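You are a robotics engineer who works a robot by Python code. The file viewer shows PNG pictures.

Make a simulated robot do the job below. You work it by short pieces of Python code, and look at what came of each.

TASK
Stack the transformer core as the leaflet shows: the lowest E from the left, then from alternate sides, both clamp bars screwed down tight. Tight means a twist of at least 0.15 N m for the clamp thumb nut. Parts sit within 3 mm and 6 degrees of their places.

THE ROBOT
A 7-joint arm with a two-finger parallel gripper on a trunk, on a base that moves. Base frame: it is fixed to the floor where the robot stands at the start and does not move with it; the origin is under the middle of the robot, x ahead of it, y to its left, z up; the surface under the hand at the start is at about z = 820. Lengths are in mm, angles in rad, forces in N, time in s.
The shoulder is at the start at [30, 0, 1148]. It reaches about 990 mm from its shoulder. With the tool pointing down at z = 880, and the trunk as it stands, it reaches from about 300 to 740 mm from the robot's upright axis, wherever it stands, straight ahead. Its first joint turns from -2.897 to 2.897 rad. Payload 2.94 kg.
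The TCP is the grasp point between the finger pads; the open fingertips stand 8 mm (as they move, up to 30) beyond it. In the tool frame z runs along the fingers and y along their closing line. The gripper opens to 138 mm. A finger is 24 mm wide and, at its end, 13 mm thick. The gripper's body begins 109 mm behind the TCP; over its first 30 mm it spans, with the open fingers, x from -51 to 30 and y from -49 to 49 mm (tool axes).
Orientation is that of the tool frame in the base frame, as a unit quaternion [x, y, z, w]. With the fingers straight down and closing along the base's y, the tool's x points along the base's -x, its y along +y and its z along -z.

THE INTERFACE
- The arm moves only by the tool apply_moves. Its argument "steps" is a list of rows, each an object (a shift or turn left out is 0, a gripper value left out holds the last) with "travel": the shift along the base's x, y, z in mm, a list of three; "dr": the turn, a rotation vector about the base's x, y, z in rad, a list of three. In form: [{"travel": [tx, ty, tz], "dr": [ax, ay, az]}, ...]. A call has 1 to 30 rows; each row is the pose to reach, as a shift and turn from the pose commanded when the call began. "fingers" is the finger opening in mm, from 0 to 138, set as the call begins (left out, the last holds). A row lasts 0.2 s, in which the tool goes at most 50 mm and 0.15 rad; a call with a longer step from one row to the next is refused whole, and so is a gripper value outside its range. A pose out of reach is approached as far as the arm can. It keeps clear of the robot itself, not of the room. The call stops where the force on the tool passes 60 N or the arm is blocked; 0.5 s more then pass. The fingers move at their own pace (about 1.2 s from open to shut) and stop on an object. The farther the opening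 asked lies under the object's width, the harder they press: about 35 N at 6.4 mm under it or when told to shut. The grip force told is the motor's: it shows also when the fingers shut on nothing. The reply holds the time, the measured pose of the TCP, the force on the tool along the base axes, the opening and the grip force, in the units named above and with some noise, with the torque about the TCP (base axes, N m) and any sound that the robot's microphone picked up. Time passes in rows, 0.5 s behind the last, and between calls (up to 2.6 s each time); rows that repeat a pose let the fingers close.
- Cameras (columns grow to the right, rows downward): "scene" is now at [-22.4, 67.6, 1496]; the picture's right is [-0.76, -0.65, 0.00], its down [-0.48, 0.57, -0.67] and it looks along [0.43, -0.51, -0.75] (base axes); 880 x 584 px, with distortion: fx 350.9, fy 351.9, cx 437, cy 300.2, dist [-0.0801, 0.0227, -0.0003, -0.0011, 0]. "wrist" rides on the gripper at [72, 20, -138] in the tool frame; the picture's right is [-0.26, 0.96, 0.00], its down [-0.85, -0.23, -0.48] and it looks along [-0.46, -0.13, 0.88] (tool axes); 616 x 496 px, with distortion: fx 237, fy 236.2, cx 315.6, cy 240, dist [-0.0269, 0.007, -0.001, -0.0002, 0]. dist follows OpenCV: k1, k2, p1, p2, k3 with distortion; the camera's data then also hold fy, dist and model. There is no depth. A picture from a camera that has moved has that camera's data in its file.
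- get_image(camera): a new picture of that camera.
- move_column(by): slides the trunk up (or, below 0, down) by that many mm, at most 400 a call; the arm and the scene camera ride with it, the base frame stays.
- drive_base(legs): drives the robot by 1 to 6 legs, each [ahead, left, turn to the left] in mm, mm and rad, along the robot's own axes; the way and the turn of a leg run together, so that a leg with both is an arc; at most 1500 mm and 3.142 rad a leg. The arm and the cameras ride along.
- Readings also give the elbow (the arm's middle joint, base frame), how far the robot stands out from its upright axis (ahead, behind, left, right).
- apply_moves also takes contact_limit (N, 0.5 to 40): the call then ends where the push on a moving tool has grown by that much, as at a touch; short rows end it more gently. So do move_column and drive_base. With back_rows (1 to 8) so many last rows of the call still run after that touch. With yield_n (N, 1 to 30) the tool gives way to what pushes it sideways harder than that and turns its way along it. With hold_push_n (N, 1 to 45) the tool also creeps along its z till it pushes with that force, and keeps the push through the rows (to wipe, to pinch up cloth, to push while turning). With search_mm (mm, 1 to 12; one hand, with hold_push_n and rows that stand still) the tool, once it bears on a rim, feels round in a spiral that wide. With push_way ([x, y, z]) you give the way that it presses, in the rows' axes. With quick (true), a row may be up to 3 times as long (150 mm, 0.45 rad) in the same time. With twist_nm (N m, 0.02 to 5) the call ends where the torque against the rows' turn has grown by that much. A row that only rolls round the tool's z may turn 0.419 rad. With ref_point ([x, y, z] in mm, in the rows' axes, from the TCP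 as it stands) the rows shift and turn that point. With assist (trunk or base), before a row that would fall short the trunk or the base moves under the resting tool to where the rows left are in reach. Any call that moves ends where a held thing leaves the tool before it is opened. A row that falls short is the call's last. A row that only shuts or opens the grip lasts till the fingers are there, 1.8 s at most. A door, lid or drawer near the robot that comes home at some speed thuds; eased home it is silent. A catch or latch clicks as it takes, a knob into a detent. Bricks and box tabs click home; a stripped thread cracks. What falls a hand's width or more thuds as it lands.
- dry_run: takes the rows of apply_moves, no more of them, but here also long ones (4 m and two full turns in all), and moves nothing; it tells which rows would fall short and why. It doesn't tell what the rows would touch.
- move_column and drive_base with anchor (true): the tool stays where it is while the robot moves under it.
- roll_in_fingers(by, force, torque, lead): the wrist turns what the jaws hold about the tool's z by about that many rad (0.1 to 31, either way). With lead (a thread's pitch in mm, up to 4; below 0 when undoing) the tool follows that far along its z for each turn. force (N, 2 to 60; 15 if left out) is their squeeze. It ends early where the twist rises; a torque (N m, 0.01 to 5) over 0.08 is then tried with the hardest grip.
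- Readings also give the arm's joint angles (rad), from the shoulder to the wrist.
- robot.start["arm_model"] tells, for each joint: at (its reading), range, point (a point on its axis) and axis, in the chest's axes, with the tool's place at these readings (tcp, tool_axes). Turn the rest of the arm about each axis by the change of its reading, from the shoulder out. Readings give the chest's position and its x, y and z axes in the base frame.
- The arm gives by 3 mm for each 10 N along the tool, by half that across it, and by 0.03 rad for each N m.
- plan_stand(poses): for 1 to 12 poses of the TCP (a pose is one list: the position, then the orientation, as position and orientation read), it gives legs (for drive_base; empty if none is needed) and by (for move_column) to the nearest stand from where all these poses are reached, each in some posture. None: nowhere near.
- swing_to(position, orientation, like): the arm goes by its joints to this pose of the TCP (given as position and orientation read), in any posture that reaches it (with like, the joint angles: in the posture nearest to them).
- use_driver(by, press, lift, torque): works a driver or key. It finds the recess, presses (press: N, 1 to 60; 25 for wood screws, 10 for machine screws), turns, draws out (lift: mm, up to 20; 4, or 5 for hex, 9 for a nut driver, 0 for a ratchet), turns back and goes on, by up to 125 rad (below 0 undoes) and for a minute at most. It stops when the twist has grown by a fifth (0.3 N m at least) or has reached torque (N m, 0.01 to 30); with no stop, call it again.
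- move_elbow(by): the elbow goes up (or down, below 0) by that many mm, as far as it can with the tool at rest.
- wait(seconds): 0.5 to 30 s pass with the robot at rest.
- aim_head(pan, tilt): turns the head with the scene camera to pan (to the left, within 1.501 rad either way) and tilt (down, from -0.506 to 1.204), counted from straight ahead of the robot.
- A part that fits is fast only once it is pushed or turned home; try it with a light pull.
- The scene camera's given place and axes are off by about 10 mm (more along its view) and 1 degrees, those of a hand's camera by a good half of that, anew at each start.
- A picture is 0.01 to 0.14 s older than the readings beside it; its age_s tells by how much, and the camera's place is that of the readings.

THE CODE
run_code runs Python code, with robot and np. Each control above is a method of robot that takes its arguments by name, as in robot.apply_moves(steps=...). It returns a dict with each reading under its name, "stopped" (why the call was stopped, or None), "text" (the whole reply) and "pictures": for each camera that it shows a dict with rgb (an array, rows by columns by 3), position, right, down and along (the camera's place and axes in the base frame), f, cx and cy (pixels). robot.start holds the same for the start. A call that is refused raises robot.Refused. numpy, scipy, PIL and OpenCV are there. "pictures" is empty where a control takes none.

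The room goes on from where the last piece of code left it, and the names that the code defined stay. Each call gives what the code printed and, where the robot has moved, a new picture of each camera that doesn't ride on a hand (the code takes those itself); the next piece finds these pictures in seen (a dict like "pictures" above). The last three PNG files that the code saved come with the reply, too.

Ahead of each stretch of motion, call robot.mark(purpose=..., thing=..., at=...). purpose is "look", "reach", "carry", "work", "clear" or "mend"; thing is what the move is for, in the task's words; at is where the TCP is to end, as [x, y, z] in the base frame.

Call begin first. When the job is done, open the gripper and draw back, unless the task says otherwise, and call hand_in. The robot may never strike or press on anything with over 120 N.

Request:
begin()

```text
The code runs in /workdir/runs/start0.
clock: 0.0
position: [141.4, -304.5, 1264.6]
orientation: [0.0, 1.0, 0.001, -0.001]
wrist_force: [0.4, 0.3, -0.6]
torque: [0.0, -0.02, -0.01]
opening: 138.1
gripper_force: 0.1
joint angles: [-0.152, -0.417, -0.974, 1.754, -0.344, 1.628, -0.799]
elbow: [-91.7, -43.3, 1485.3]
trunk travel left (down, up): [-368.0, 86.0]
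robot x, y, heading: [1.5, -1.5, 0.004]
stands out: [283.0, 283.0, 283.0, 398.0]
chest position: [-0.3, -0.0, 1146.7]
chest axes: [[1.0, 0.0, 0.0], [0.0, 1.0, 0.0], [0.0, 0.0, 1.0]]
head pan, tilt: [-0.864, 0.841]
at 0 s; pictures: scene
```

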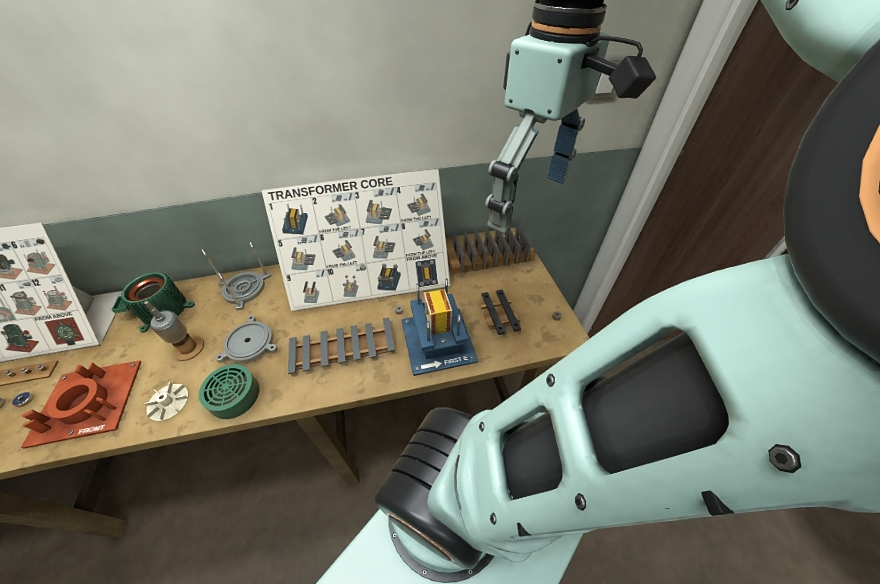

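```python
from PIL import Image
import cv2
print(robot.start.keys())
print(robot.start['arm_model'])
r=robot.get_image(camera='scene'); s=r['pictures']['scene']
print({k:v for k,v in s.items() if k!='rgb'})
r=robot.get_image(camera='wrist'); w=r['pictures']['wrist']
print({k:v for k,v in w.items() if k!='rgb'})
def crop(p,box,k,name):
    im=Image.fromarray(p['rgb']).crop(box)
    im=im.resize((int(im.width*k),int(im.height*k)),Image.LANCZOS); im.save(name)
crop(s,(250,160,460,320),6,'a.png')
crop(s,(380,210,600,390),6,'b.png')
crop(w,(0,0,616,496),2,'c.png')
```

```text
dict_keys(['stopped', 'text', 'clock', 'position', 'orientation', 'wrist_force', 'torque', 'opening', 'gripper_force', 'joint angles', 'elbow', 'trunk travel left (down, up)', 'robot x, y, heading', 'stands out', 'chest position', 'chest axes', 'head pan, tilt', 'pictures', 'arm_model'])
{'at': [-0.15149, -0.41731, -0.97337, 1.7544, -0.34418, 1.62909, -0.79988], 'range': [[-2.86234, 2.86234], [-1.46608, 2.05949], [-2.56563, 2.56563], [0.03491, 2.56563], [-2.86234, 2.86234], [-2.00713, 2.00713], [-3.00197, 3.00197]], 'point': [[30.0, 0.0, -140.0], [30.0, 0.0, 0.0], [-13.3, -6.6, 98.7], [-92.6, -47.3, 336.9], [-24.2, -134.2, 375.5], [141.4, -304.6, 389.1], [141.2, -304.7, 319.1]], 'axis': [[0.0, 0.0, -1.0], [-0.1509, 0.9885, 0.0], [-0.4006, -0.0612, 0.9142], [0.6623, 0.6701, 0.3351], [0.6957, -0.7161, 0.0572], [0.7173, 0.6967, -0.0019], [-0.0021, -0.0006, -1.0]], 'slides': [False, False, False, False, False, False, False], 'tcp': [140.8, -304.8, 117.1], 'tool_axes': [[-1.0, 0.0001, 0.0021], [0.0001, 1.0, -0.0006], [-0.0021, -0.0006, -1.0]]}
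{'position': array([ -22.4,   67.6, 1496. ]), 'right': array([-0.7607, -0.6491,  0.    ]), 'down': array([-0.4838,  0.5669, -0.6668]), 'along': array([ 0.4328, -0.5072, -0.7452]), 'f': 350.9, 'cx': 437.0, 'cy': 300.2, 'fy': 351.9, 'dist': array([-0.0801,  0.0227, -0.0003, -0.0011,  0.    ]), 'model': 'radial', 'age_s': 0.04}
{'position': array([  69.2, -284.2, 1403. ]), 'right': array([2.617e-01, 9.651e-01, 6.000e-04]), 'down': array([ 0.8496, -0.2307,  0.4742]), 'along': array([ 0.4578, -0.1237, -0.8804]), 'f': 237.0, 'cx': 315.6, 'cy': 240.0, 'fy': 236.2, 'dist': array([-0.0269,  0.007 , -0.001 , -0.0002,  0.    ]), 'model': 'radial', 'age_s': 0.05}
at 0 s; pictures: a.png, b.png, c.png
```

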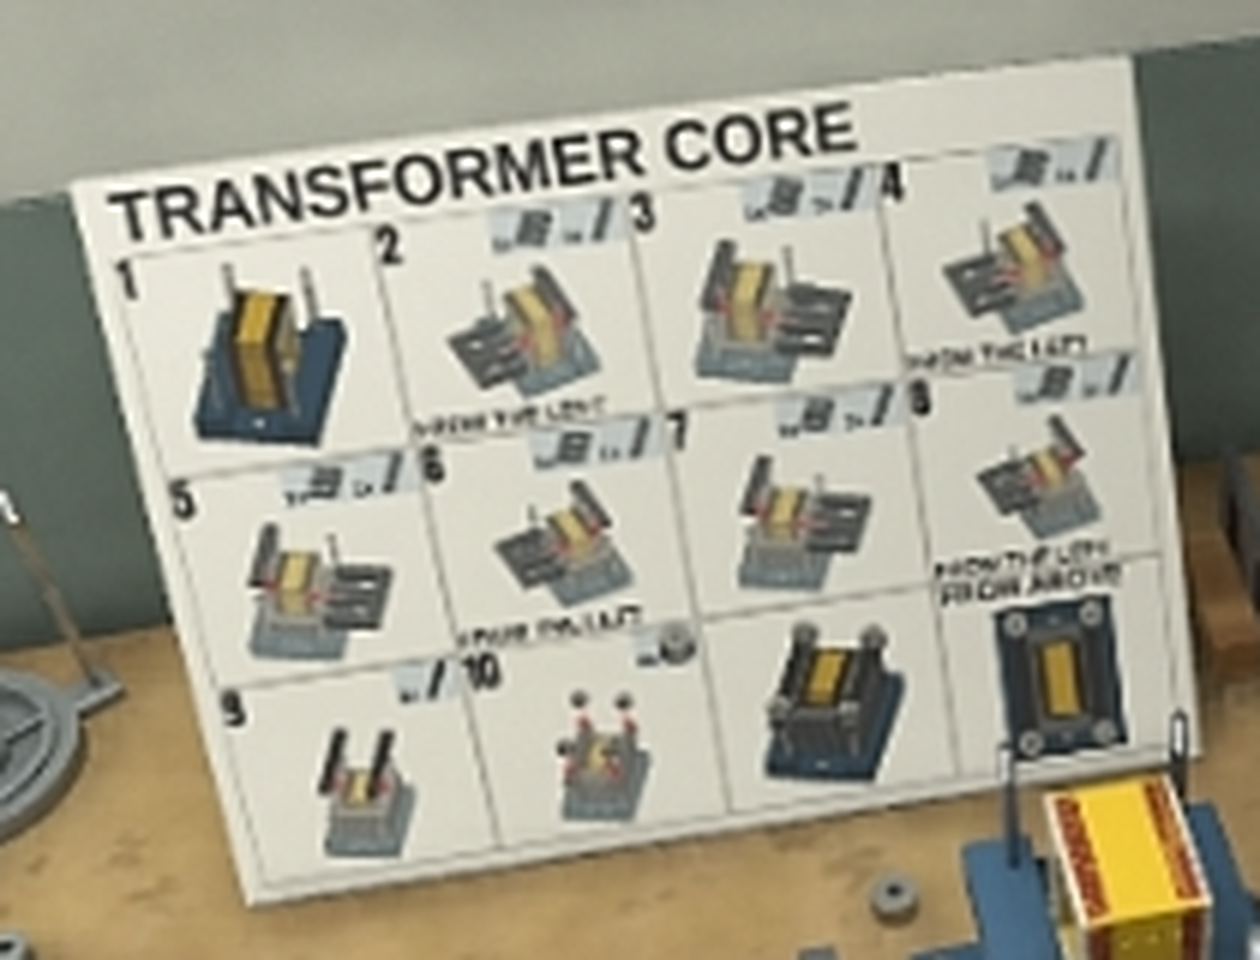

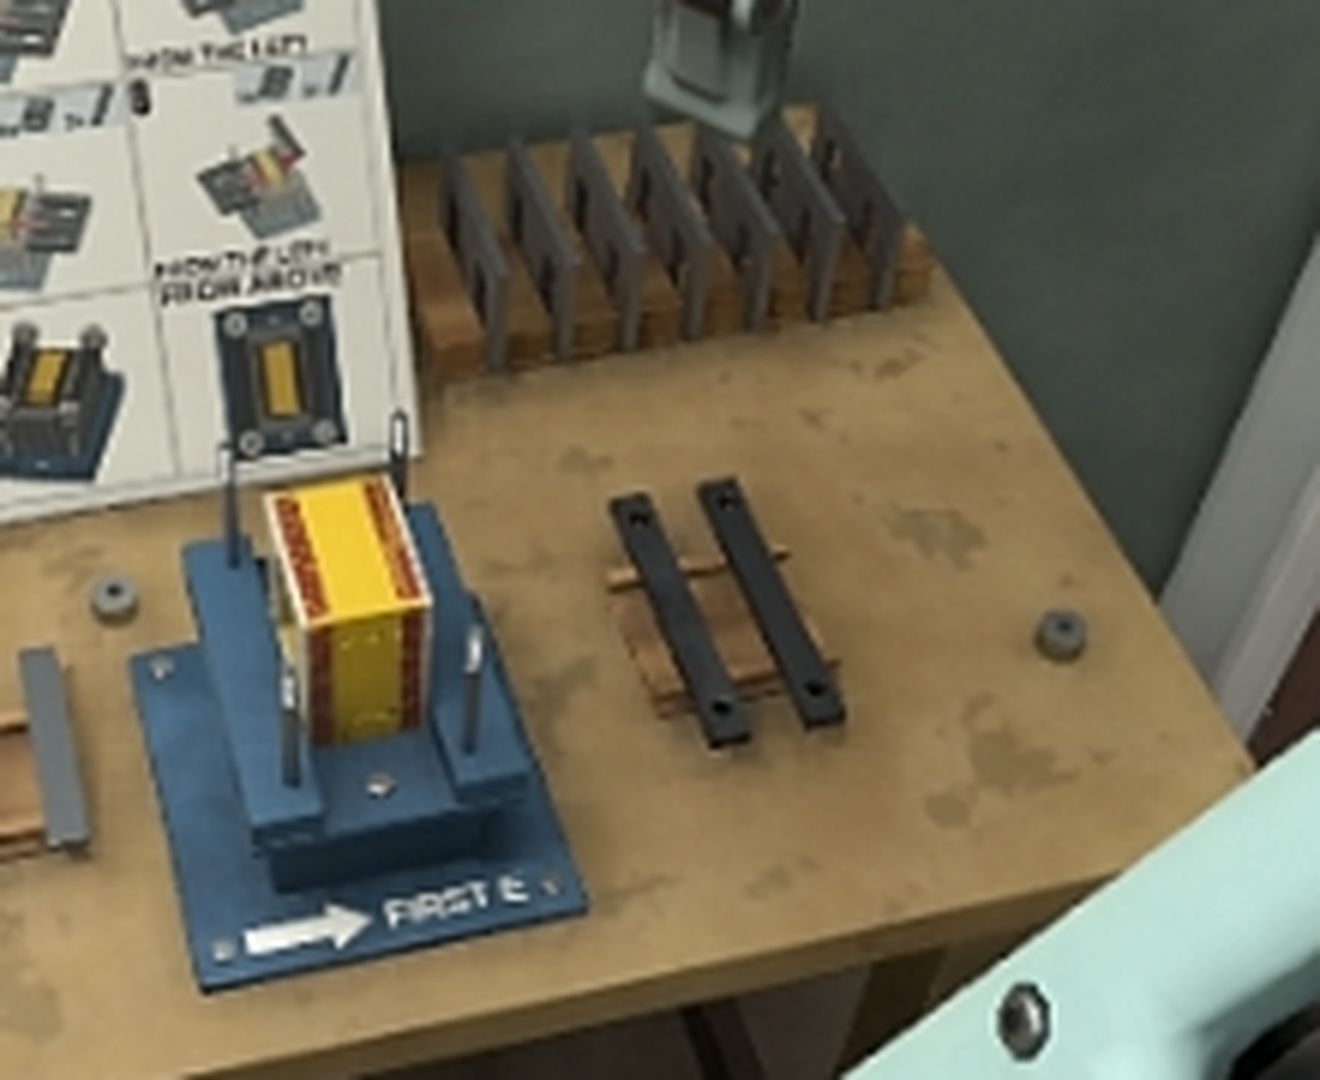

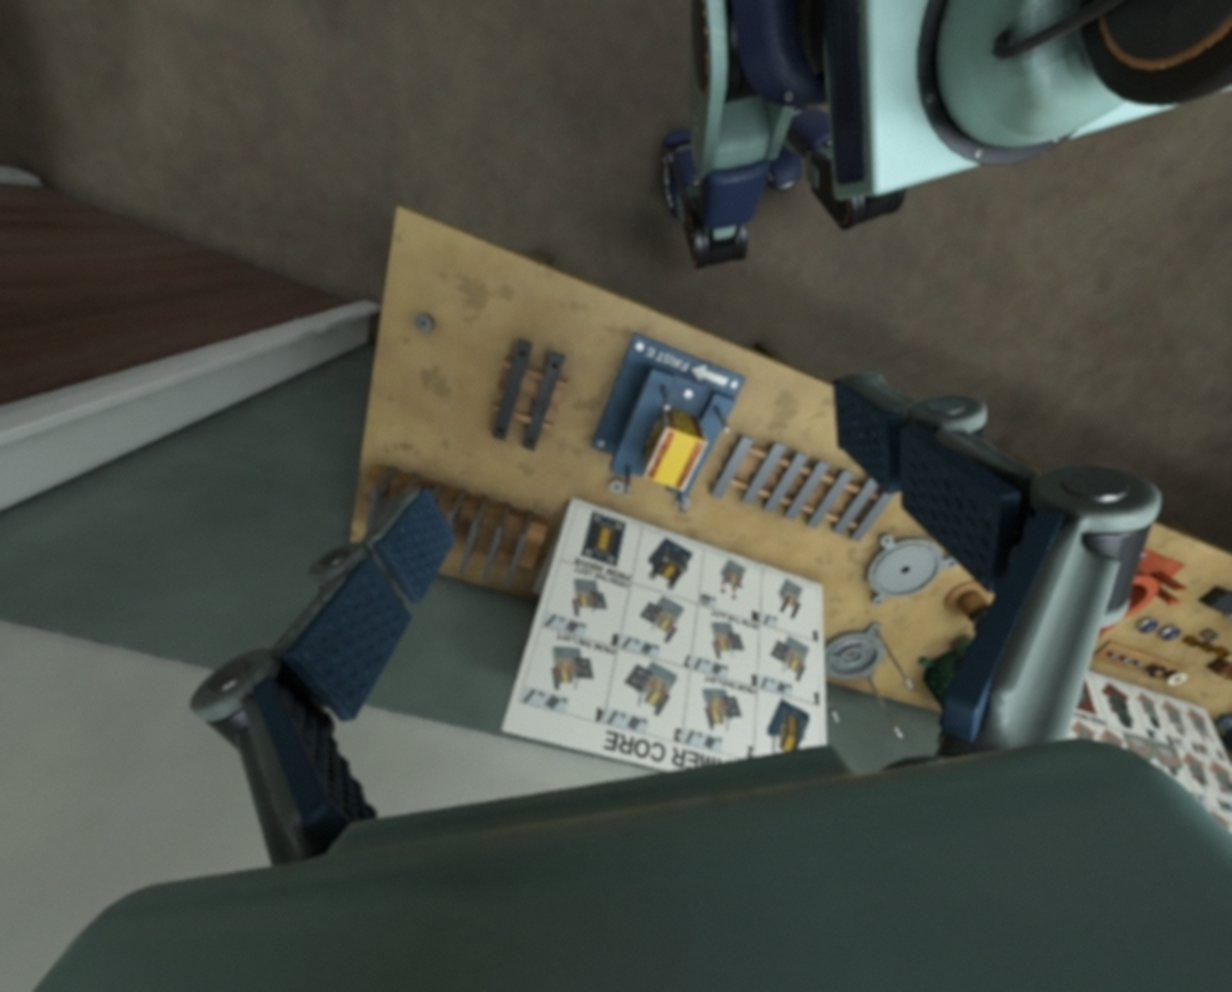

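```python
from scipy.spatial.transform import Rotation as Rot
np.set_printoptions(precision=2,suppress=True,linewidth=150)
def KD(p): return np.array([[p['f'],0,p['cx']],[0,p['fy'],p['cy']],[0,0,1.]]),np.array(p['dist'],float)
def RC(p):
    M=np.array([p['right'],p['down'],p['along']],float).T
    U,_,Vt=np.linalg.svd(M); return U@Vt
def ray(p,uv):
    K,D=KD(p)
    n=cv2.undistortPointsIter(np.array([[uv]],float),K,D,None,None,(cv2.TERM_CRITERIA_COUNT|cv2.TERM_CRITERIA_EPS,100,1e-9))[0,0]
    d=RC(p)@np.array([n[0],n[1],1]); return np.array(p['position'],float),d/np.linalg.norm(d)
def onz(p,uv,z):
    o,d=ray(p,uv); return o+d*(z-o[2])/d[2]
def proj(p,X):
    K,D=KD(p); X=np.atleast_2d(np.array(X,float))
    c=(X-np.array(p['position']))@RC(p)
    uv,_=cv2.projectPoints(c,np.zeros(3),np.zeros(3),K,D); return uv[:,0]
def tri(obs):
    A=np.zeros((3,3));b=np.zeros(3)
    for p,uv in obs:
        o,d=ray(p,uv);M=np.eye(3)-np.outer(d,d);A+=M;b+=M@o
    X=np.linalg.solve(A,b)
    return X,[np.round(proj(p,X)[0]-np.array(uv),1) for p,uv in obs]
def avgpic(cam,n=6):
    ps=[robot.get_image(camera=cam) for i in range(n)]
    p=dict(ps[-1]['pictures'][cam]); p['rgb']=np.clip(np.mean([q['pictures'][cam]['rgb'].astype(float) for q in ps],0)+.5,0,255).astype(np.uint8)
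    for k in ['position','right','down','along']: p[k]=np.mean([q['pictures'][cam][k] for q in ps],0)
    p['tcp']=np.mean([q['position'] for q in ps],0); p['quat']=np.array(ps[-1]['orientation'])
    return p
s0=avgpic('scene',8); w0=avgpic('wrist',8)
def S(x,y): return (380+x/6-.5,210+y/6-.5)
def W(x,y): return (x/2-.5,y/2-.5)
for nm,a,b in [('nutR',S(1062,625),W(424,322)),('plateFR',S(587,908),W(636,333)),('plateFL',S(200,988),W(745,377)),('bar1',S(722,708),W(552,365)),('bar2',S(817,688),W(522,353)),('corner',S(1255,770),W(398,207))]:
    print(nm,tri([(s0,a),(w0,b)]),onz(s0,a,820),onz(w0,b,820))
for uv in [(0,478),(200,433),(400,393),(587,338),(517,227),(300,262),(292,310),(449,286),(399,310),(340,345)]:
    print(uv,onz(s0,uv,820))
crop(s0,(250,160,460,320),6,'a.png')
crop(s0,(270,270,500,390),6,'b.png')
crop(w0,(160,90,480,390),4,'c.png')
```

```text
Traceback (most recent call last):
  File "code2", line 30, in <module>
    s0=avgpic('scene',8); w0=avgpic('wrist',8)
  File "code2", line 28, in avgpic
    p['tcp']=np.mean([q['position'] for q in ps],0); p['quat']=np.array(ps[-1]['orientation'])
                      ~^^^^^^^^^^^^
KeyError: 'position'
at 0 s; pictures: none, as the robot has not moved
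```

```python
r=robot.get_image(camera='wrist'); print(r.keys(), r['text'])
def avgpic(cam,n=6):
    ps=[robot.get_image(camera=cam) for i in range(n)]
    p=dict(ps[-1]['pictures'][cam]); p['rgb']=np.clip(np.mean([q['pictures'][cam]['rgb'].astype(float) for q in ps],0)+.5,0,255).astype(np.uint8)
    for k in ['position','right','down','along']: p[k]=np.mean([q['pictures'][cam][k] for q in ps],0)
    return p
s0=avgpic('scene',8); w0=avgpic('wrist',8)
def S(x,y): return (380+x/6-.5,210+y/6-.5)
def W(x,y): return (x/2-.5,y/2-.5)
for nm,a,b in [('nutR',S(1062,625),W(424,322)),('plateFR',S(587,908),W(636,333)),('plateFL',S(200,988),W(745,377)),('bar1',S(722,708),W(552,365)),('bar2',S(817,688),W(522,353)),('corner',S(1255,770),W(398,207))]:
    print(nm,tri([(s0,a),(w0,b)]),onz(s0,a,820),onz(w0,b,820))
for uv in [(0,478),(200,433),(400,393),(587,338),(517,227),(300,262),(292,310),(449,286),(399,310),(340,345)]:
    print(uv,onz(s0,uv,820))
crop(s0,(250,160,460,320),6,'a.png')
crop(s0,(270,270,500,390),6,'b.png')
crop(w0,(160,90,480,390),4,'c.png')
```

```text
dict_keys(['stopped', 'text', 'taken', 'pictures']) taken
nutR (array([ 103.17, -538.89,  838.06]), [array([1.9, 0.5]), array([1.5, 1.7])]) [ 111.13 -553.72  820.  ] [  99.66 -548.66  820.  ]
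plateFR (array([ 178.72, -308.15,  828.37]), [array([0.6, 0.4]), array([0.3, 0.6])]) [ 182.88 -312.66  820.  ] [ 178.69 -308.83  820.  ]
plateFL (array([ 265.77, -191.62,  826.09]), [array([0.6, 0.4]), array([0.2, 0.6])]) [ 270.05 -193.93  820.  ] [ 266.23 -190.97  820.  ]
bar1 (array([ 189.47, -415.47,  832.33]), [array([1.2, 0.6]), array([0.7, 1.2])]) [ 196.75 -424.03  820.  ] [ 188.78 -418.97  820.  ]
bar2 (array([ 164.57, -443.39,  839.13]), [array([1. , 0.4]), array([0.6, 1. ])]) [ 172.71 -457.8   820.  ] [ 165.13 -449.38  820.  ]
corner (array([   2.16, -492.05,  877.86]), [array([5.5, 0.3]), array([5.2, 5.1])]) [  15.38 -536.63  820.  ] [ -17.04 -521.13  820.  ]
(0, 478) [700.53 473.15 820.  ]
(200, 433) [499.16 183.49 820.  ]
(400, 393) [ 259.86 -143.46  820.  ]
(587, 338) [  18.31 -533.54  820.  ]
(517, 227) [ 378.81 -798.05  820.  ]
(300, 262) [ 768.6  -247.36  820.  ]
(292, 310) [ 629.9  -126.78  820.  ]
(449, 286) [ 378.79 -452.16  820.  ]
(399, 310) [ 421.66 -305.06  820.  ]
(340, 345) [ 451.54 -139.05  820.  ]
at 0 s; pictures: a.png, b.png, c.png
```

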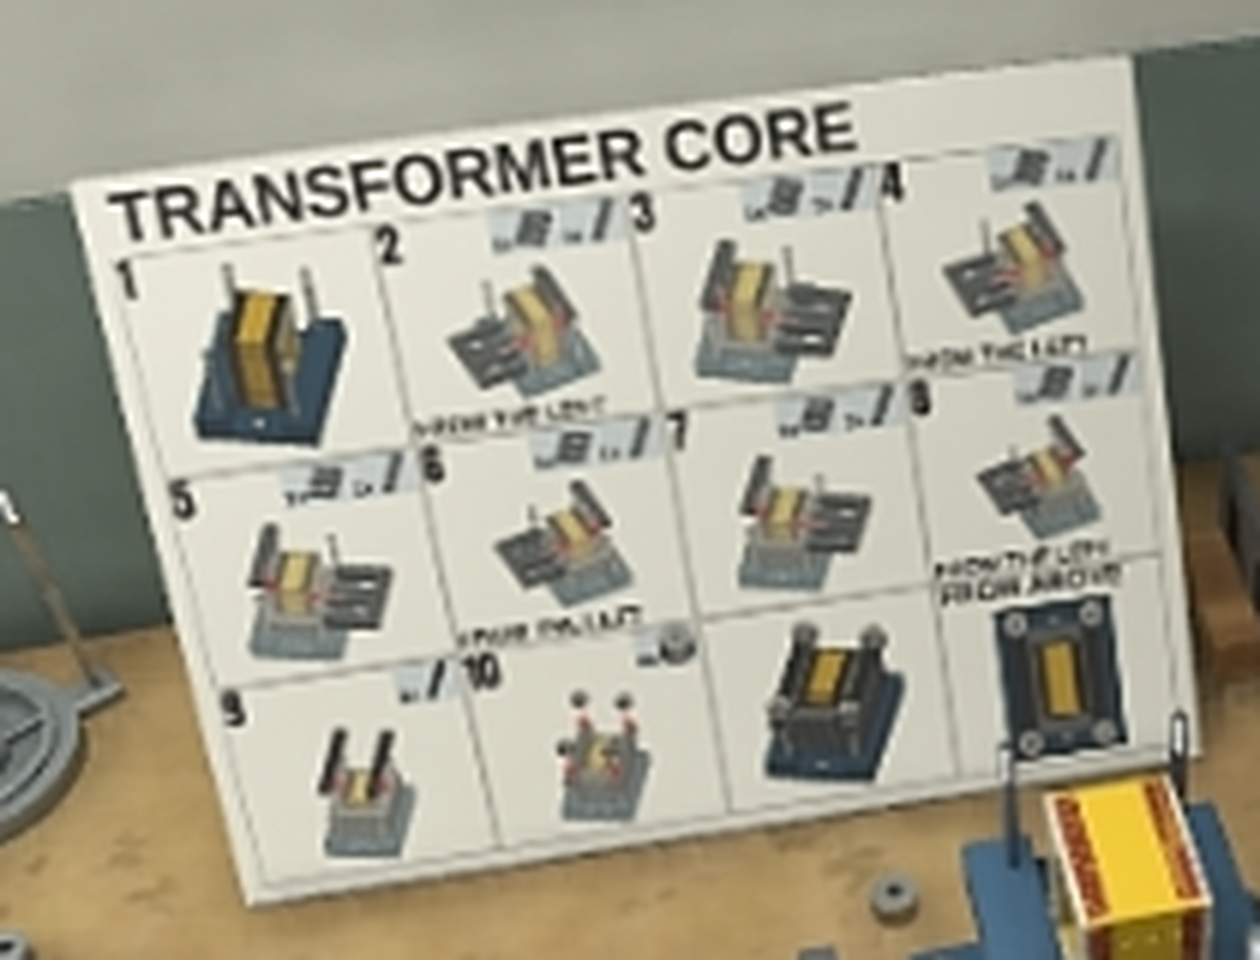

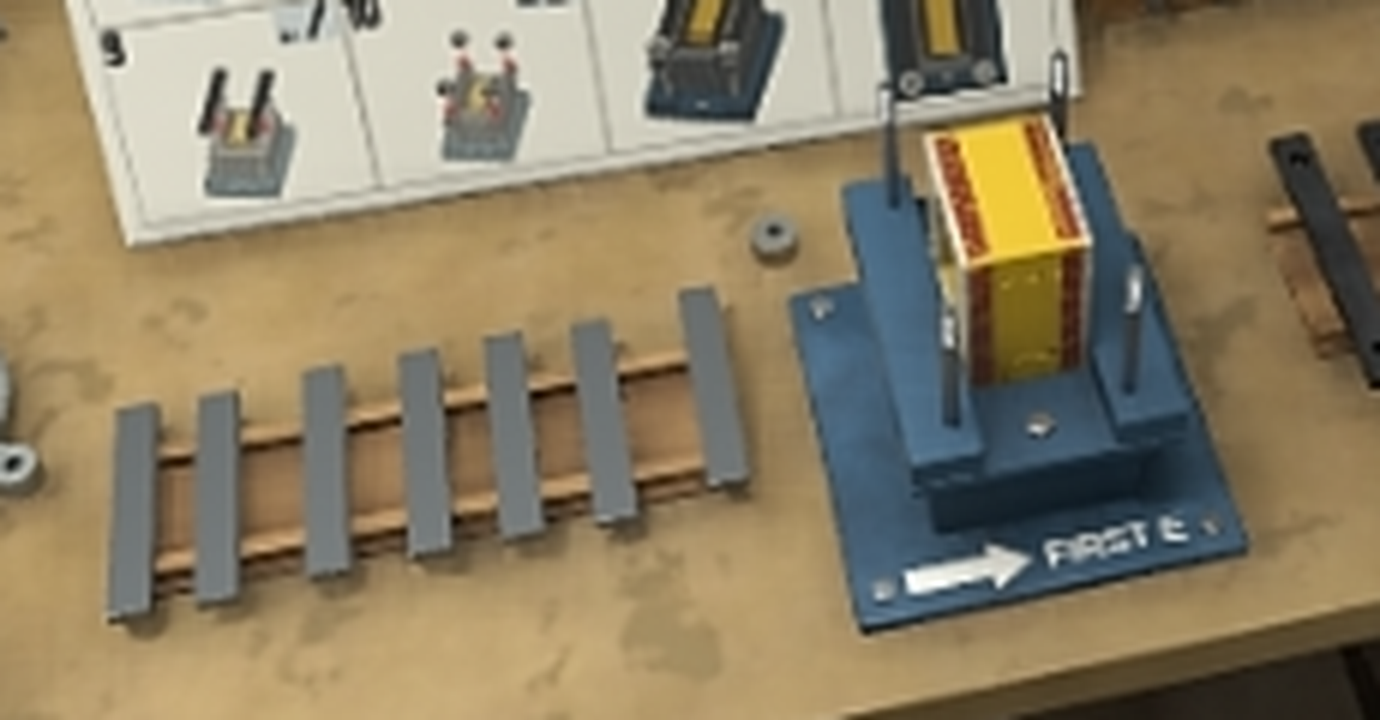

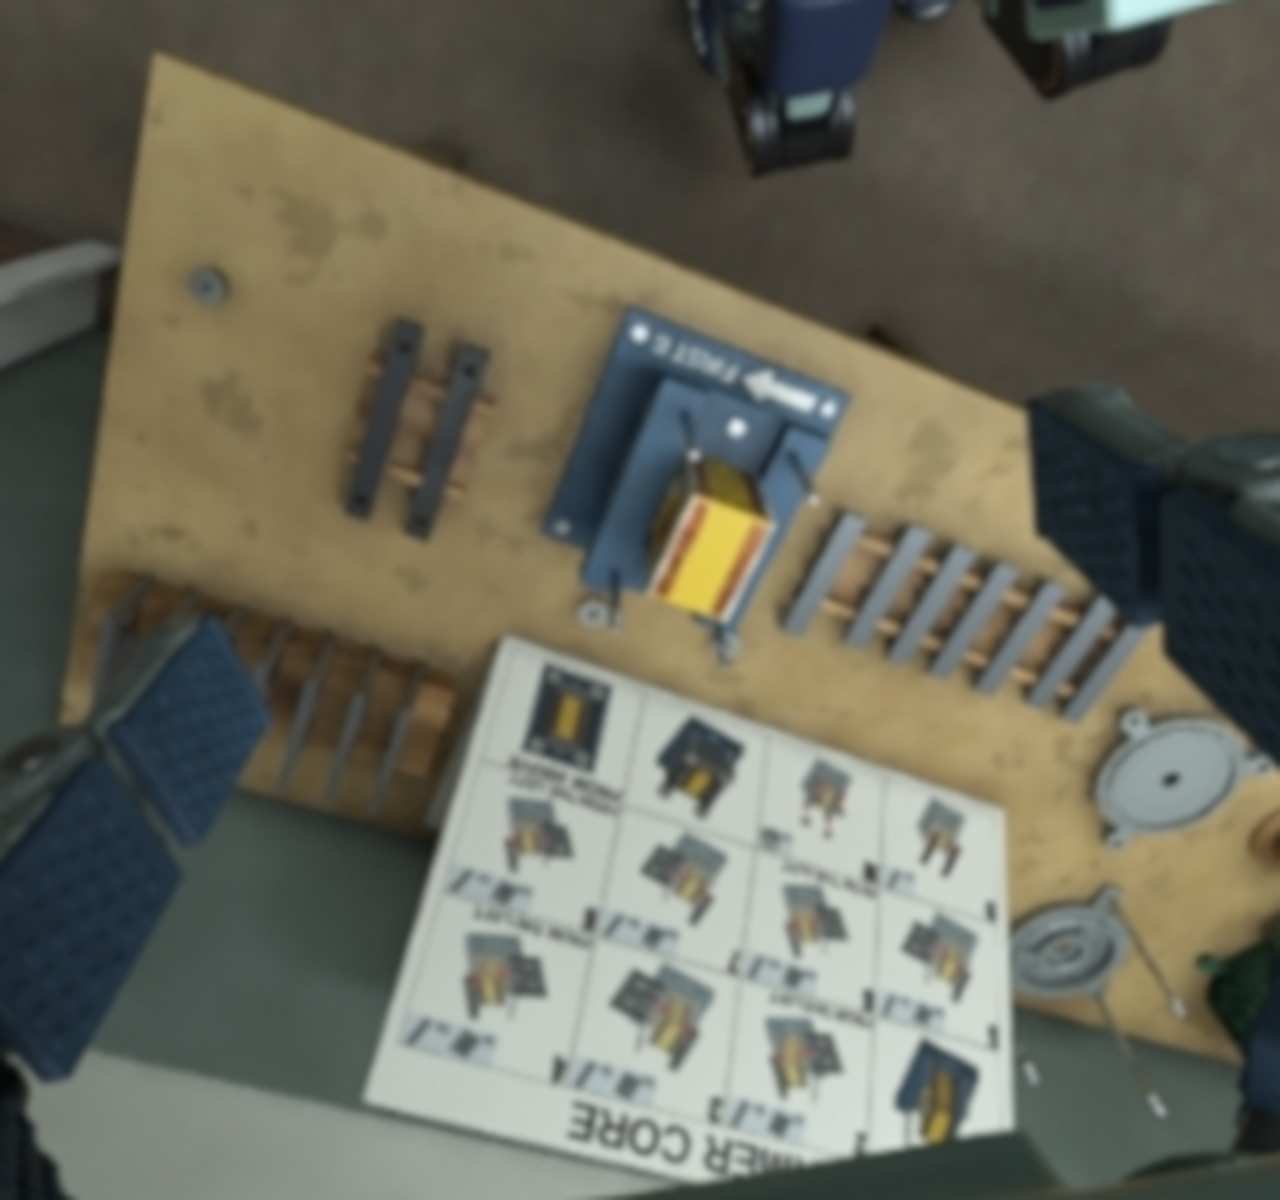

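```python
def crop(p,box,k,name,marks=None,grid=10):
    from PIL import ImageDraw
    im=Image.fromarray(p['rgb']).crop(box)
    im=im.resize((int(im.width*k),int(im.height*k)),Image.BICUBIC)
    d=ImageDraw.Draw(im)
    if grid:
        for x in range((box[0]//grid+1)*grid,box[2],grid):
            X=(x+.5-box[0])*k; d.line([(X,0),(X,8)],fill=(255,0,0)); d.text((X-8,9),str(x),fill=(255,255,0))
        for y in range((box[1]//grid+1)*grid,box[3],grid):
            Y=(y+.5-box[1])*k; d.line([(0,Y),(8,Y)],fill=(255,0,0)); d.text((10,Y-5),str(y),fill=(255,255,0))
    if marks is not None:
        for m in marks:
            X,Y=(m[0]+.5-box[0])*k,(m[1]+.5-box[1])*k
            d.line([(X-5,Y),(X+5,Y)],fill=(255,0,255)); d.line([(X,Y-5),(X,Y+5)],fill=(255,0,255))
    im.save(name); return im
th=np.radians(-36.5)
Vv=np.array([np.cos(th),np.sin(th),0]);Uu=np.array([np.sin(th),-np.cos(th),0]);Zz=np.array([0,0,1.])
B=np.array([Uu,Vv,Zz]).T   # bench->base
def tb(X): return np.array(X)@B
def W4(x,y): return (160+x/4-.5,90+y/4-.5)
pts={'pedFL':(S(252,828),W4(826,440)),'pedFR':(S(526,768),W4(668,382)),'pedBR':(S(433,503),W4(585,578)),
'studFLb':(S(291,783),W4(790,455)),'studFRb':(S(469,750),W4(684,412)),'studFLt':(S(288,675),W4(813,499)),'studFRt':(S(474,628),W4(694,456)),
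'studBRt':(S(400,412),W4(615,628)),'studBLt':(S(228,447),W4(727,660)),
'coilFL':(S(303,627),W4(775,522)),'coilFR':(S(432,602),W4(700,495)),'coilBR':(S(385,475),W4(648,597)),'coilBL':(S(265,494),W4(724,624)),
'screw':(S(378,785),W4(737,427)),'plFR':(S(587,908),W4(630,307)),'plFL':(S(200,988),W4(850,395)),
'bar1f':(S(722,708),W4(468,369)),'bar1b':(S(638,518),W4(421,521)),'bar2f':(S(817,688),W4(404,345)),'bar2b':(S(724,500),W4(360,501)),
'E1f':(S(500,272),W4(405,712)),'E1b':(S(448,155),W4(374,812)),'E2f':(S(572,260),W4(360,695)),'E3f':(S(640,250),W4(313,682)),
'I1f':(S(70,842),W4(852,517)),'I1b':(S(38,650),W4(795,630)),'nutR':(S(1062,625),W4(207,286)),'nutB':(S(114,590),W4(728,645))}
for k,(a,b) in pts.items():
    X,e=tri([(s0,a),(w0,b)]); print(k,tb(X),e)
crop(s0,(390,270,500,385),10,'a.png'); crop(s0,(440,215,550,285),12,'b.png')
```

```text
pedFL [ 20.3  342.73 898.45] [array([0.5, 0.4]), array([0.2, 0.5])]
pedFR [116.01 342.44 904.51] [array([0.1, 0.1]), array([0.1, 0.1])]
pedBR [116.27 468.58 905.36] [array([0.3, 0.3]), array([0.2, 0.4])]
studFLb [ 36.37 356.75 901.06] [array([0.2, 0.2]), array([0.1, 0.2])]
studFRb [100.33 356.12 900.75] [array([0.5, 0.3]), array([0.2, 0.5])]
studFLt [ 35.36 355.9  963.63] [array([-0.3, -0.3]), array([-0.1, -0.4])]
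studFRt [ 98.9  357.04 967.  ] [array([0.4, 0.3]), array([0.2, 0.4])]
studBRt [ 99.82 461.32 965.1 ] [array([0.2, 0.2]), array([0.1, 0.2])]
studBLt [ 36.26 457.51 965.75] [array([0.1, 0.1]), array([0.1, 0.2])]
coilFL [ 45.54 376.23 959.91] [array([0.1, 0.1]), array([0.1, 0.2])]
coilFR [ 88.38 374.66 963.78] [array([-0.2, -0.1]), array([-0.1, -0.2])]
coilBR [ 88.99 441.26 956.18] [array([-0., -0.]), array([-0. , -0.1])]
coilBL [ 45.22 440.48 958.06] [array([-0.2, -0.2]), array([-0.1, -0.2])]
screw [ 67.64 355.9  890.54] [array([0.5, 0.3]), array([0.2, 0.5])]
plFR [142.09 328.37 825.89] [array([0.6, 0.4]), array([0.3, 0.6])]
plFL [ -4.23 328.04 825.77] [array([0.5, 0.3]), array([0.2, 0.5])]
bar1f [219.15 396.32 837.17] [array([1.1, 0.6]), array([0.6, 1.1])]
bar1b [219.66 504.47 832.72] [array([0.7, 0.4]), array([0.4, 0.7])]
bar2f [258.41 395.41 839.78] [array([1.1, 0.5]), array([0.7, 1.1])]
bar2b [259.82 505.6  832.77] [array([0.9, 0.5]), array([0.5, 0.9])]
E1f [189.76 624.72 874.55] [array([0.5, 0.5]), array([0.2, 0.7])]
E1b [189.33 719.75 870.4 ] [array([-0.1, -0.1]), array([-0. , -0.2])]
E2f [220.85 617.11 881.81] [array([0.7, 0.6]), array([0.3, 0.8])]
E3f [252.55 617.84 881.66] [array([0.5, 0.4]), array([0.2, 0.6])]
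I1f [-41.64 399.01 829.64] [array([0.1, 0.1]), array([0. , 0.1])]
I1b [-40.99 485.65 839.66] [array([0.2, 0.2]), array([0.1, 0.2])]
nutR [373.31 405.54 835.3 ] [array([1.8, 0.4]), array([1.4, 1.6])]
nutB [ -5.95 517.84 830.77] [array([0.2, 0.2]), array([0.1, 0.2])]
at 0 s; pictures: a.png, b.png
```

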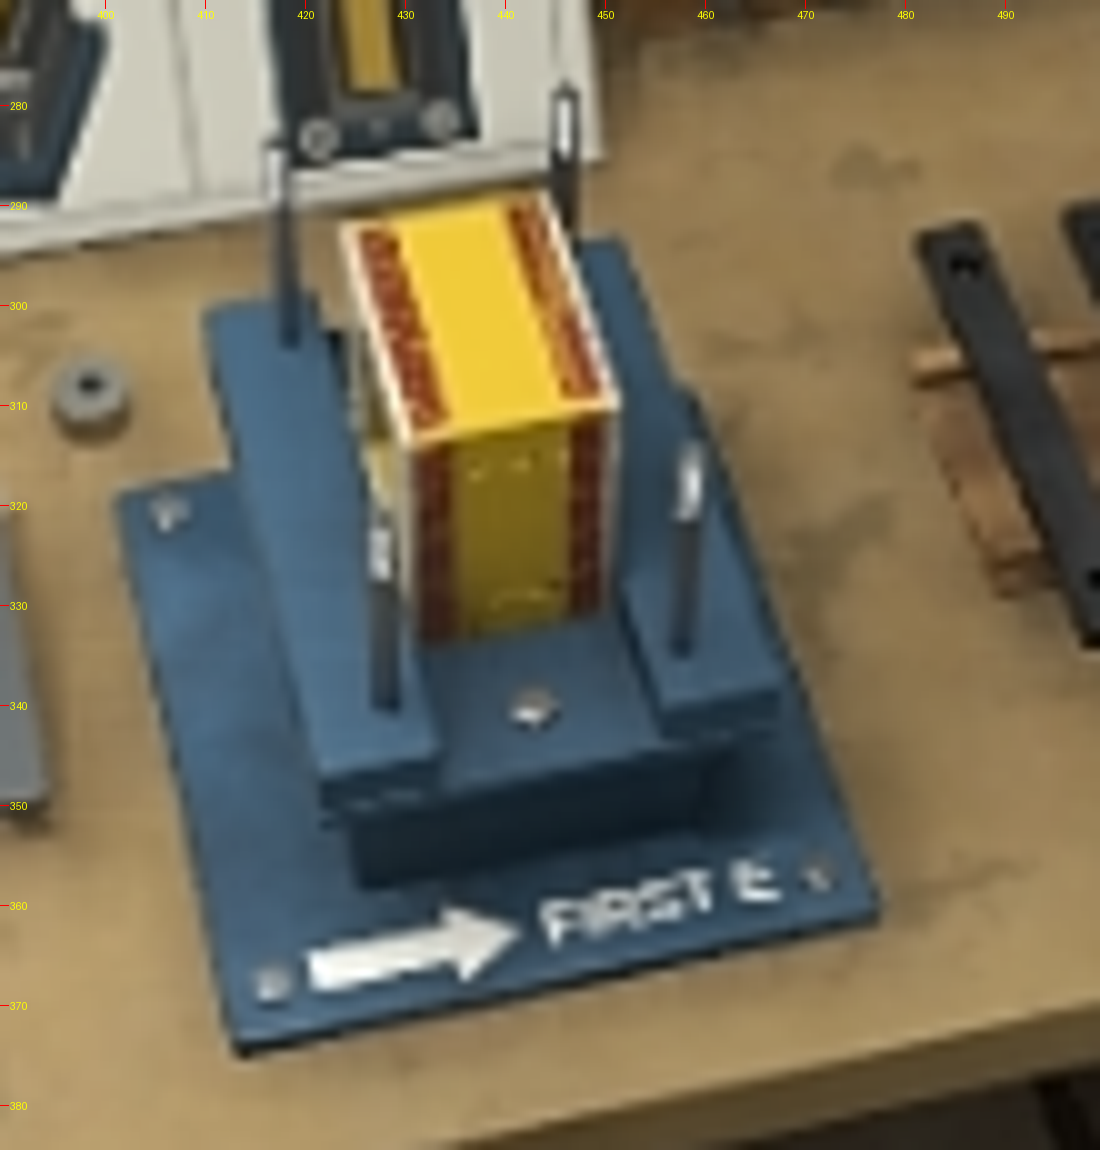

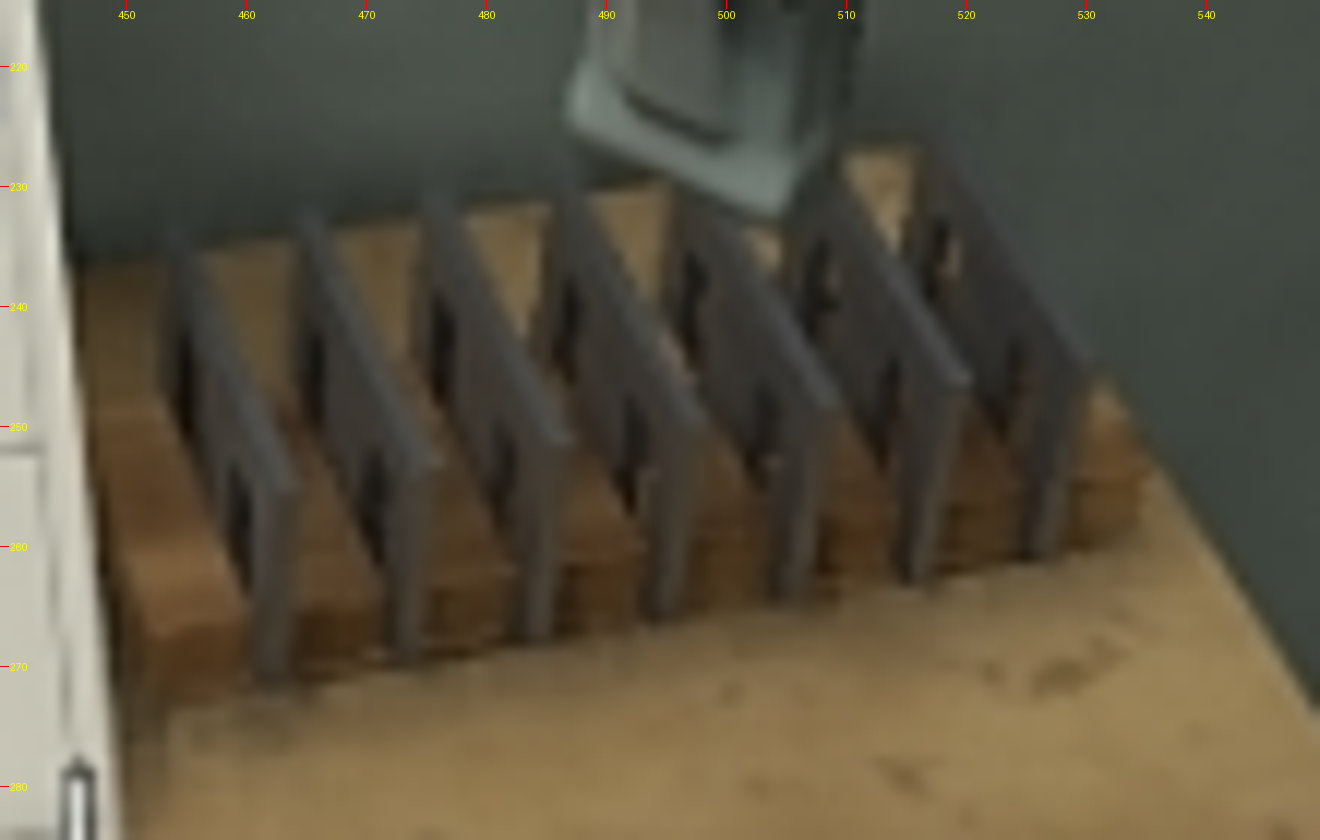

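```python
from scipy.optimize import least_squares
AM=robot.start['arm_model']
q0=np.array(AM['at']); QR=np.array(AM['range']); PT=np.array(AM['point']); AX=np.array(AM['axis']); AX/=np.linalg.norm(AX,axis=1)[:,None]
TCP0=np.array(AM['tcp']); TA0=np.array(AM['tool_axes']).T
def fk(q,chest=np.array([0,0,1147.]),full=False):
    R=np.eye(3);t=np.zeros(3);P=[]
    for i in range(7):
        P.append(R@PT[i]+t+chest)
        Ri=Rot.from_rotvec(AX[i]*(q[i]-q0[i])).as_matrix()
        t=t+R@(PT[i]-Ri@PT[i]);R=R@Ri
    if full: return R@TCP0+t+chest,R@TA0,np.array(P)
    return R@TCP0+t+chest,R@TA0
def ik(X,R,qi,chest=np.array([0,0,1147.]),wq=1.0):
    mid=QR.mean(1);half=(QR[:,1]-QR[:,0])/2
    def f(q):
        x,r=fk(q,chest)
        return np.r_[x-X,300*Rot.from_matrix(r@R.T).as_rotvec(),wq*((q-mid)/half)**3,0.3*(q-qi)]
    s=least_squares(f,np.clip(qi,QR[:,0]+1e-3,QR[:,1]-1e-3),bounds=(QR[:,0],QR[:,1]))
    return s.x,np.linalg.norm(s.fun[:6])
def Rtool(z,y):
    z=np.array(z,float);z/=np.linalg.norm(z);y=np.array(y,float);y-=z*(y@z);y/=np.linalg.norm(y)
    return np.array([np.cross(y,z),y,z]).T   # in bench axes
def Rpick(a): return Rtool([0,np.sin(a),-np.cos(a)],[-1,0,0])
def RL(a): return Rtool([np.cos(a),np.sin(a),0],[0,0,-1])
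def RR(a): return Rtool([-np.cos(a),np.sin(a),0],[0,0,1])
for nm,a,b in [('lfTR',(438.5,169),W4(363,1100)),('lfBR',(449.5,285.5),W4(504,638)),('lfBL',(291.5,310.5),W4(1003,808))]:
    X,e=tri([(s0,a),(w0,b)]); print(nm,tb(X),e)
for ch in [1147,1230,1050]:
  for a in np.radians([0,15,30]):
    print('chest',ch,'a',np.degrees(a))
    c=np.array([0,0,ch*1.])
    for nm,X,R in [('pick1',[190,668,880],Rpick(a)),('pick7',[380,668,880],Rpick(a)),('L',[-30,408,905],RL(a)),('Lin',[30,408,905],RL(a)),('R',[170,408,910],RR(a)),('Rin',[105,408,910],RR(a))]:
        q,e=ik(B@np.array(X,float),B@R,q0,c); print('  ',nm,q,round(e,1),tb(fk(q,c,True)[2][3]))
```

```text
lfTR [ 144.45  730.46 1076.12] [array([-0.4, -0.9]), array([ 0.1, -1.2])]
lfBR [141.46 578.9  815.22] [array([0.1, 0.1]), array([0.1, 0.2])]
lfBL [-273.92  579.62  822.06] [array([-0.2, -0.3]), array([-0.1, -0.3])]
chest 1147 a 0.0
   pick1 [ 0.8   1.18 -0.37  0.84  0.37  1.18 -0.46] 0.0 [  51.67  361.83 1256.03]
   pick7 [ 1.14  1.48 -0.54  0.19  0.54  1.42 -0.6 ] 32.3 [ 172.21  331.76 1149.16]
   L [-0.54  1.43 -0.7   1.64 -0.39  1.36  0.9 ] 0.0 [-342.8   181.01 1170.56]
   Lin [-0.47  1.41 -0.69  1.76 -0.48  1.23  0.97] 0.0 [-330.53  203.28 1176.97]
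   R [-1.31 -1.47 -2.57  1.14  0.38  1.83 -0.84] 9.7 [ 311.01  174.28 1156.1 ]
   Rin [-1.28 -1.47 -2.47  1.34  0.33  1.66 -0.83] 0.0 [ 314.39  166.51 1157.91]
chest 1147 a 14.999999999999998
   pick1 [-1.62 -1.23 -2.1   1.28 -1.12  0.95  0.24] 0.0 [ 229.46  265.86 1252.72]
   pick7 [ 1.16  1.29 -0.28  0.61  0.47  1.07 -0.77] 0.0 [ 168.09  326.56 1215.72]
   L [-0.68  1.39 -0.66  1.85 -0.56  1.15  1.06] 0.0 [-360.17  134.56 1184.18]
   Lin [-0.61  1.39 -0.66  1.97 -0.67  1.02  1.17] 0.0 [-350.98  159.73 1184.44]
   R [-1.11 -1.47 -2.47  1.35  0.4   1.59 -0.83] 0.0 [ 333.56  108.79 1158.01]
   Rin [-1.06 -1.47 -2.39  1.57  0.35  1.38 -0.83] 0.0 [ 337.12   91.99 1159.86]
chest 1147 a 29.999999999999996
   pick1 [-1.47 -1.18 -2.11  1.57 -1.4   0.59  0.51] 0.0 [ 258.49  222.98 1268.92]
   pick7 [-1.4  -1.32 -2.13  1.07 -0.91  0.72 -0.28] 0.0 [ 284.92  209.   1217.19]
   L [-0.8   1.38 -0.63  2.05 -0.79  0.96  1.3 ] 0.0 [-370.6    92.09 1188.38]
   Lin [-0.7   1.39 -0.61  2.16 -0.98  0.88  1.5 ] 0.0 [-362.53  126.93 1184.32]
   R [-0.9  -1.46 -2.39  1.6   0.43  1.3  -0.85] 0.0 [ 343.38   33.69 1161.07]
   Rin [-0.91 -1.43 -2.41  1.8   0.5   1.14 -0.96] 0.0 [ 342.63   37.77 1172.34]
chest 1230 a 0.0
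   pick1 [ 0.83  1.31 -0.33  0.8   0.36  1.07 -0.45] 0.0 [  59.58  372.15 1290.42]
   pick7 [ 1.18  1.58 -0.16  0.19  0.17  1.29 -0.57] 35.4 [ 171.14  330.01 1191.53]
   L [-0.44  1.59 -0.56  1.45 -0.41  1.42  1.02] 0.0 [-325.17  211.61 1195.87]
   Lin [-0.36  1.57 -0.56  1.57 -0.5   1.29  1.09] 0.0 [-311.54  233.25 1202.22]
   R [-1.27 -1.47 -2.57  1.25  0.3   1.65 -0.89] 62.7 [ 317.44  159.31 1239.1 ]
   Rin [-1.31 -1.47 -2.57  1.38  0.33  1.54 -0.93] 46.3 [ 311.72  172.7  1239.1 ]
chest 1230 a 14.999999999999998
   pick1 [-1.67 -1.34 -2.2   1.25 -1.17  0.82  0.26] 0.0 [ 227.03  282.35 1294.23]
   pick7 [ 1.18  1.44 -0.24  0.53  0.45  0.99 -0.76] 0.0 [ 176.61  328.73 1242.93]
   L [-0.57  1.55 -0.53  1.66 -0.58  1.21  1.17] 0.0 [-348.85  168.06 1208.01]
   Lin [-0.49  1.55 -0.52  1.78 -0.7   1.09  1.28] 0.0 [-336.57  193.6  1208.63]
   R [-1.14 -1.47 -2.57  1.39  0.41  1.47 -0.93] 45.7 [ 331.68  116.44 1239.1 ]
   Rin [-1.17 -1.47 -2.57  1.53  0.45  1.35 -0.99] 33.3 [ 328.74  126.94 1239.1 ]
chest 1230 a 29.999999999999996
   pick1 [-1.53 -1.3  -2.22  1.53 -1.57  0.49  0.62] 0.0 [ 258.67  244.42 1306.04]
   pick7 [-1.45 -1.44 -2.23  1.01 -0.87  0.61 -0.35] 0.0 [ 281.78  224.91 1256.08]
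   L [-0.69  1.54 -0.49  1.87 -0.81  1.04  1.41] 0.0 [-363.62  128.18 1210.63]
   Lin [-0.58  1.55 -0.47  1.97 -0.98  0.98  1.59] 0.0 [-351.02  162.64 1205.98]
   R [-1.01 -1.47 -2.57  1.55  0.54  1.28 -1.01] 32.1 [ 340.63   70.87 1239.1 ]
   Rin [-1.03 -1.47 -2.57  1.71  0.59  1.16 -1.11] 25.7 [ 339.61   78.11 1239.1 ]
chest 1050 a 0.0
   pick1 [ 0.81  1.07 -0.38  0.77  0.34  1.35 -0.44] 0.0 [  51.97  347.51 1195.98]
   pick7 [ 1.13  1.36 -0.73  0.19  0.72  1.55 -0.62] 37.4 [ 170.43  328.89 1099.35]
   L [-0.66  1.28 -0.87  1.78 -0.41  1.35  0.75] 0.0 [-348.95  143.86 1132.46]
   Lin [-0.59  1.25 -0.86  1.9  -0.5   1.21  0.82] 0.0 [-337.29  166.35 1142.14]
   R [-1.13 -1.43 -2.21  1.25  0.24  1.8  -0.56] 0.0 [ 329.04  121.74 1080.28]
   Rin [-1.12 -1.37 -2.22  1.49  0.28  1.62 -0.61] 0.0 [ 327.44  117.87 1102.53]
chest 1050 a 14.999999999999998
   pick1 [-1.6  -1.12 -1.99  1.24 -1.04  1.11  0.19] 0.0 [ 222.57  251.45 1195.92]
   pick7 [ 1.17  1.2  -0.29  0.51  0.44  1.25 -0.71] 0.0 [ 167.09  317.79 1151.6 ]
   L [-0.79  1.22 -0.84  2.   -0.58  1.13  0.91] 0.0 [-356.53   97.11 1153.6 ]
   Lin [-0.72  1.2  -0.84  2.12 -0.7   1.    1.03] 0.0 [-348.78  122.3  1157.76]
   R [-0.96 -1.36 -2.22  1.5   0.33  1.53 -0.62] 0.0 [ 337.97   59.82 1103.79]
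   Rin [-0.96 -1.31 -2.23  1.72  0.38  1.37 -0.69] 0.0 [ 334.79   59.03 1122.15]
chest 1050 a 29.999999999999996
   pick1 [-1.42 -1.05 -1.98  1.56 -1.21  0.73  0.38] 0.0 [ 250.06  200.6  1216.9 ]
   pick7 [-1.37 -1.22 -2.01  1.05 -0.9   0.88 -0.27] 0.0 [ 279.18  198.1  1160.81]
   L [-0.9   1.17 -0.8   2.21 -0.84  0.95  1.17] 0.0 [-357.57   58.61 1169.02]
   Lin [-0.78  1.15 -0.77  2.33 -1.06  0.88  1.4 ] 0.0 [-348.37   99.21 1176.02]
   R [-0.8  -1.3  -2.23  1.74  0.46  1.27 -0.72] 0.0 [ 335.32    2.4  1124.66]
   Rin [-0.8  -1.26 -2.24  1.94  0.53  1.12 -0.82] 0.0 [ 332.26    4.74 1138.47]
at 0 s; pictures: none, as the robot has not moved
```

```python
from scipy.spatial.transform import Slerp
class St: pass
st=St()
st.X=np.array(robot.start['position'],float); st.R=Rot.from_quat(robot.start['orientation']).as_matrix(); st.last=robot.start
st.R=Rot.from_quat([0,1,0,0]).as_matrix()
def rows_of(poses):
    return [{'travel':[float(a) for a in (B@np.array(X,float)-st.X)],'dr':[float(a) for a in Rot.from_matrix(B@R@st.R.T).as_rotvec()]} for X,R in poses]
def dry(poses):
    r=robot.dry_run(steps=rows_of(poses)); print(r['text']); return r
def Rdown(yaw=0.): # yaw 0: closing along u, camera on the robot's side; positive = counter-clockwise from above
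    return Rot.from_rotvec([0,0,yaw]).as_matrix()@Rpick(0)
for ad in [0,15,25]:
    a=np.radians(ad); print('==',ad)
    r=dry([([68,380,1080],Rdown()),([190,640,1000],Rpick(a)),([190,668,880],Rpick(a)),([190,640,1000],Rpick(a)),([68,430,1060],Rot.from_rotvec([0,-0.8,0]).as_matrix()@Rpick(a)),([-50,408,980],RL(a)),([-40,408,905],RL(a)),([10,408,905],RL(a))])
    r=dry([([68,380,1080],Rdown()),([380,640,1000],Rpick(a)),([380,668,880],Rpick(a)),([380,640,1000],Rpick(a)),([250,430,1000],Rot.from_rotvec([0,0.8,0]).as_matrix()@Rpick(a)),([190,408,980],RR(a)),([180,408,905],RR(a)),([125,408,905],RR(a))])
print(r.keys())
```

```text
== 0
every row is in reach
would fall short: row 2, 3, 4, 5 (row 2: the arm is stretched; short by 35.0 mm and 0.0 rad; another posture of the arm reaches the last pose; with assist the robot looks for a place from which the rows are in reach)
== 15
every row is in reach
every row is in reach
== 25
every row is in reach
every row is in reach
dict_keys(['stopped', 'text', 'every row is in reach', 'pictures'])
at 0 s; pictures: scene
```

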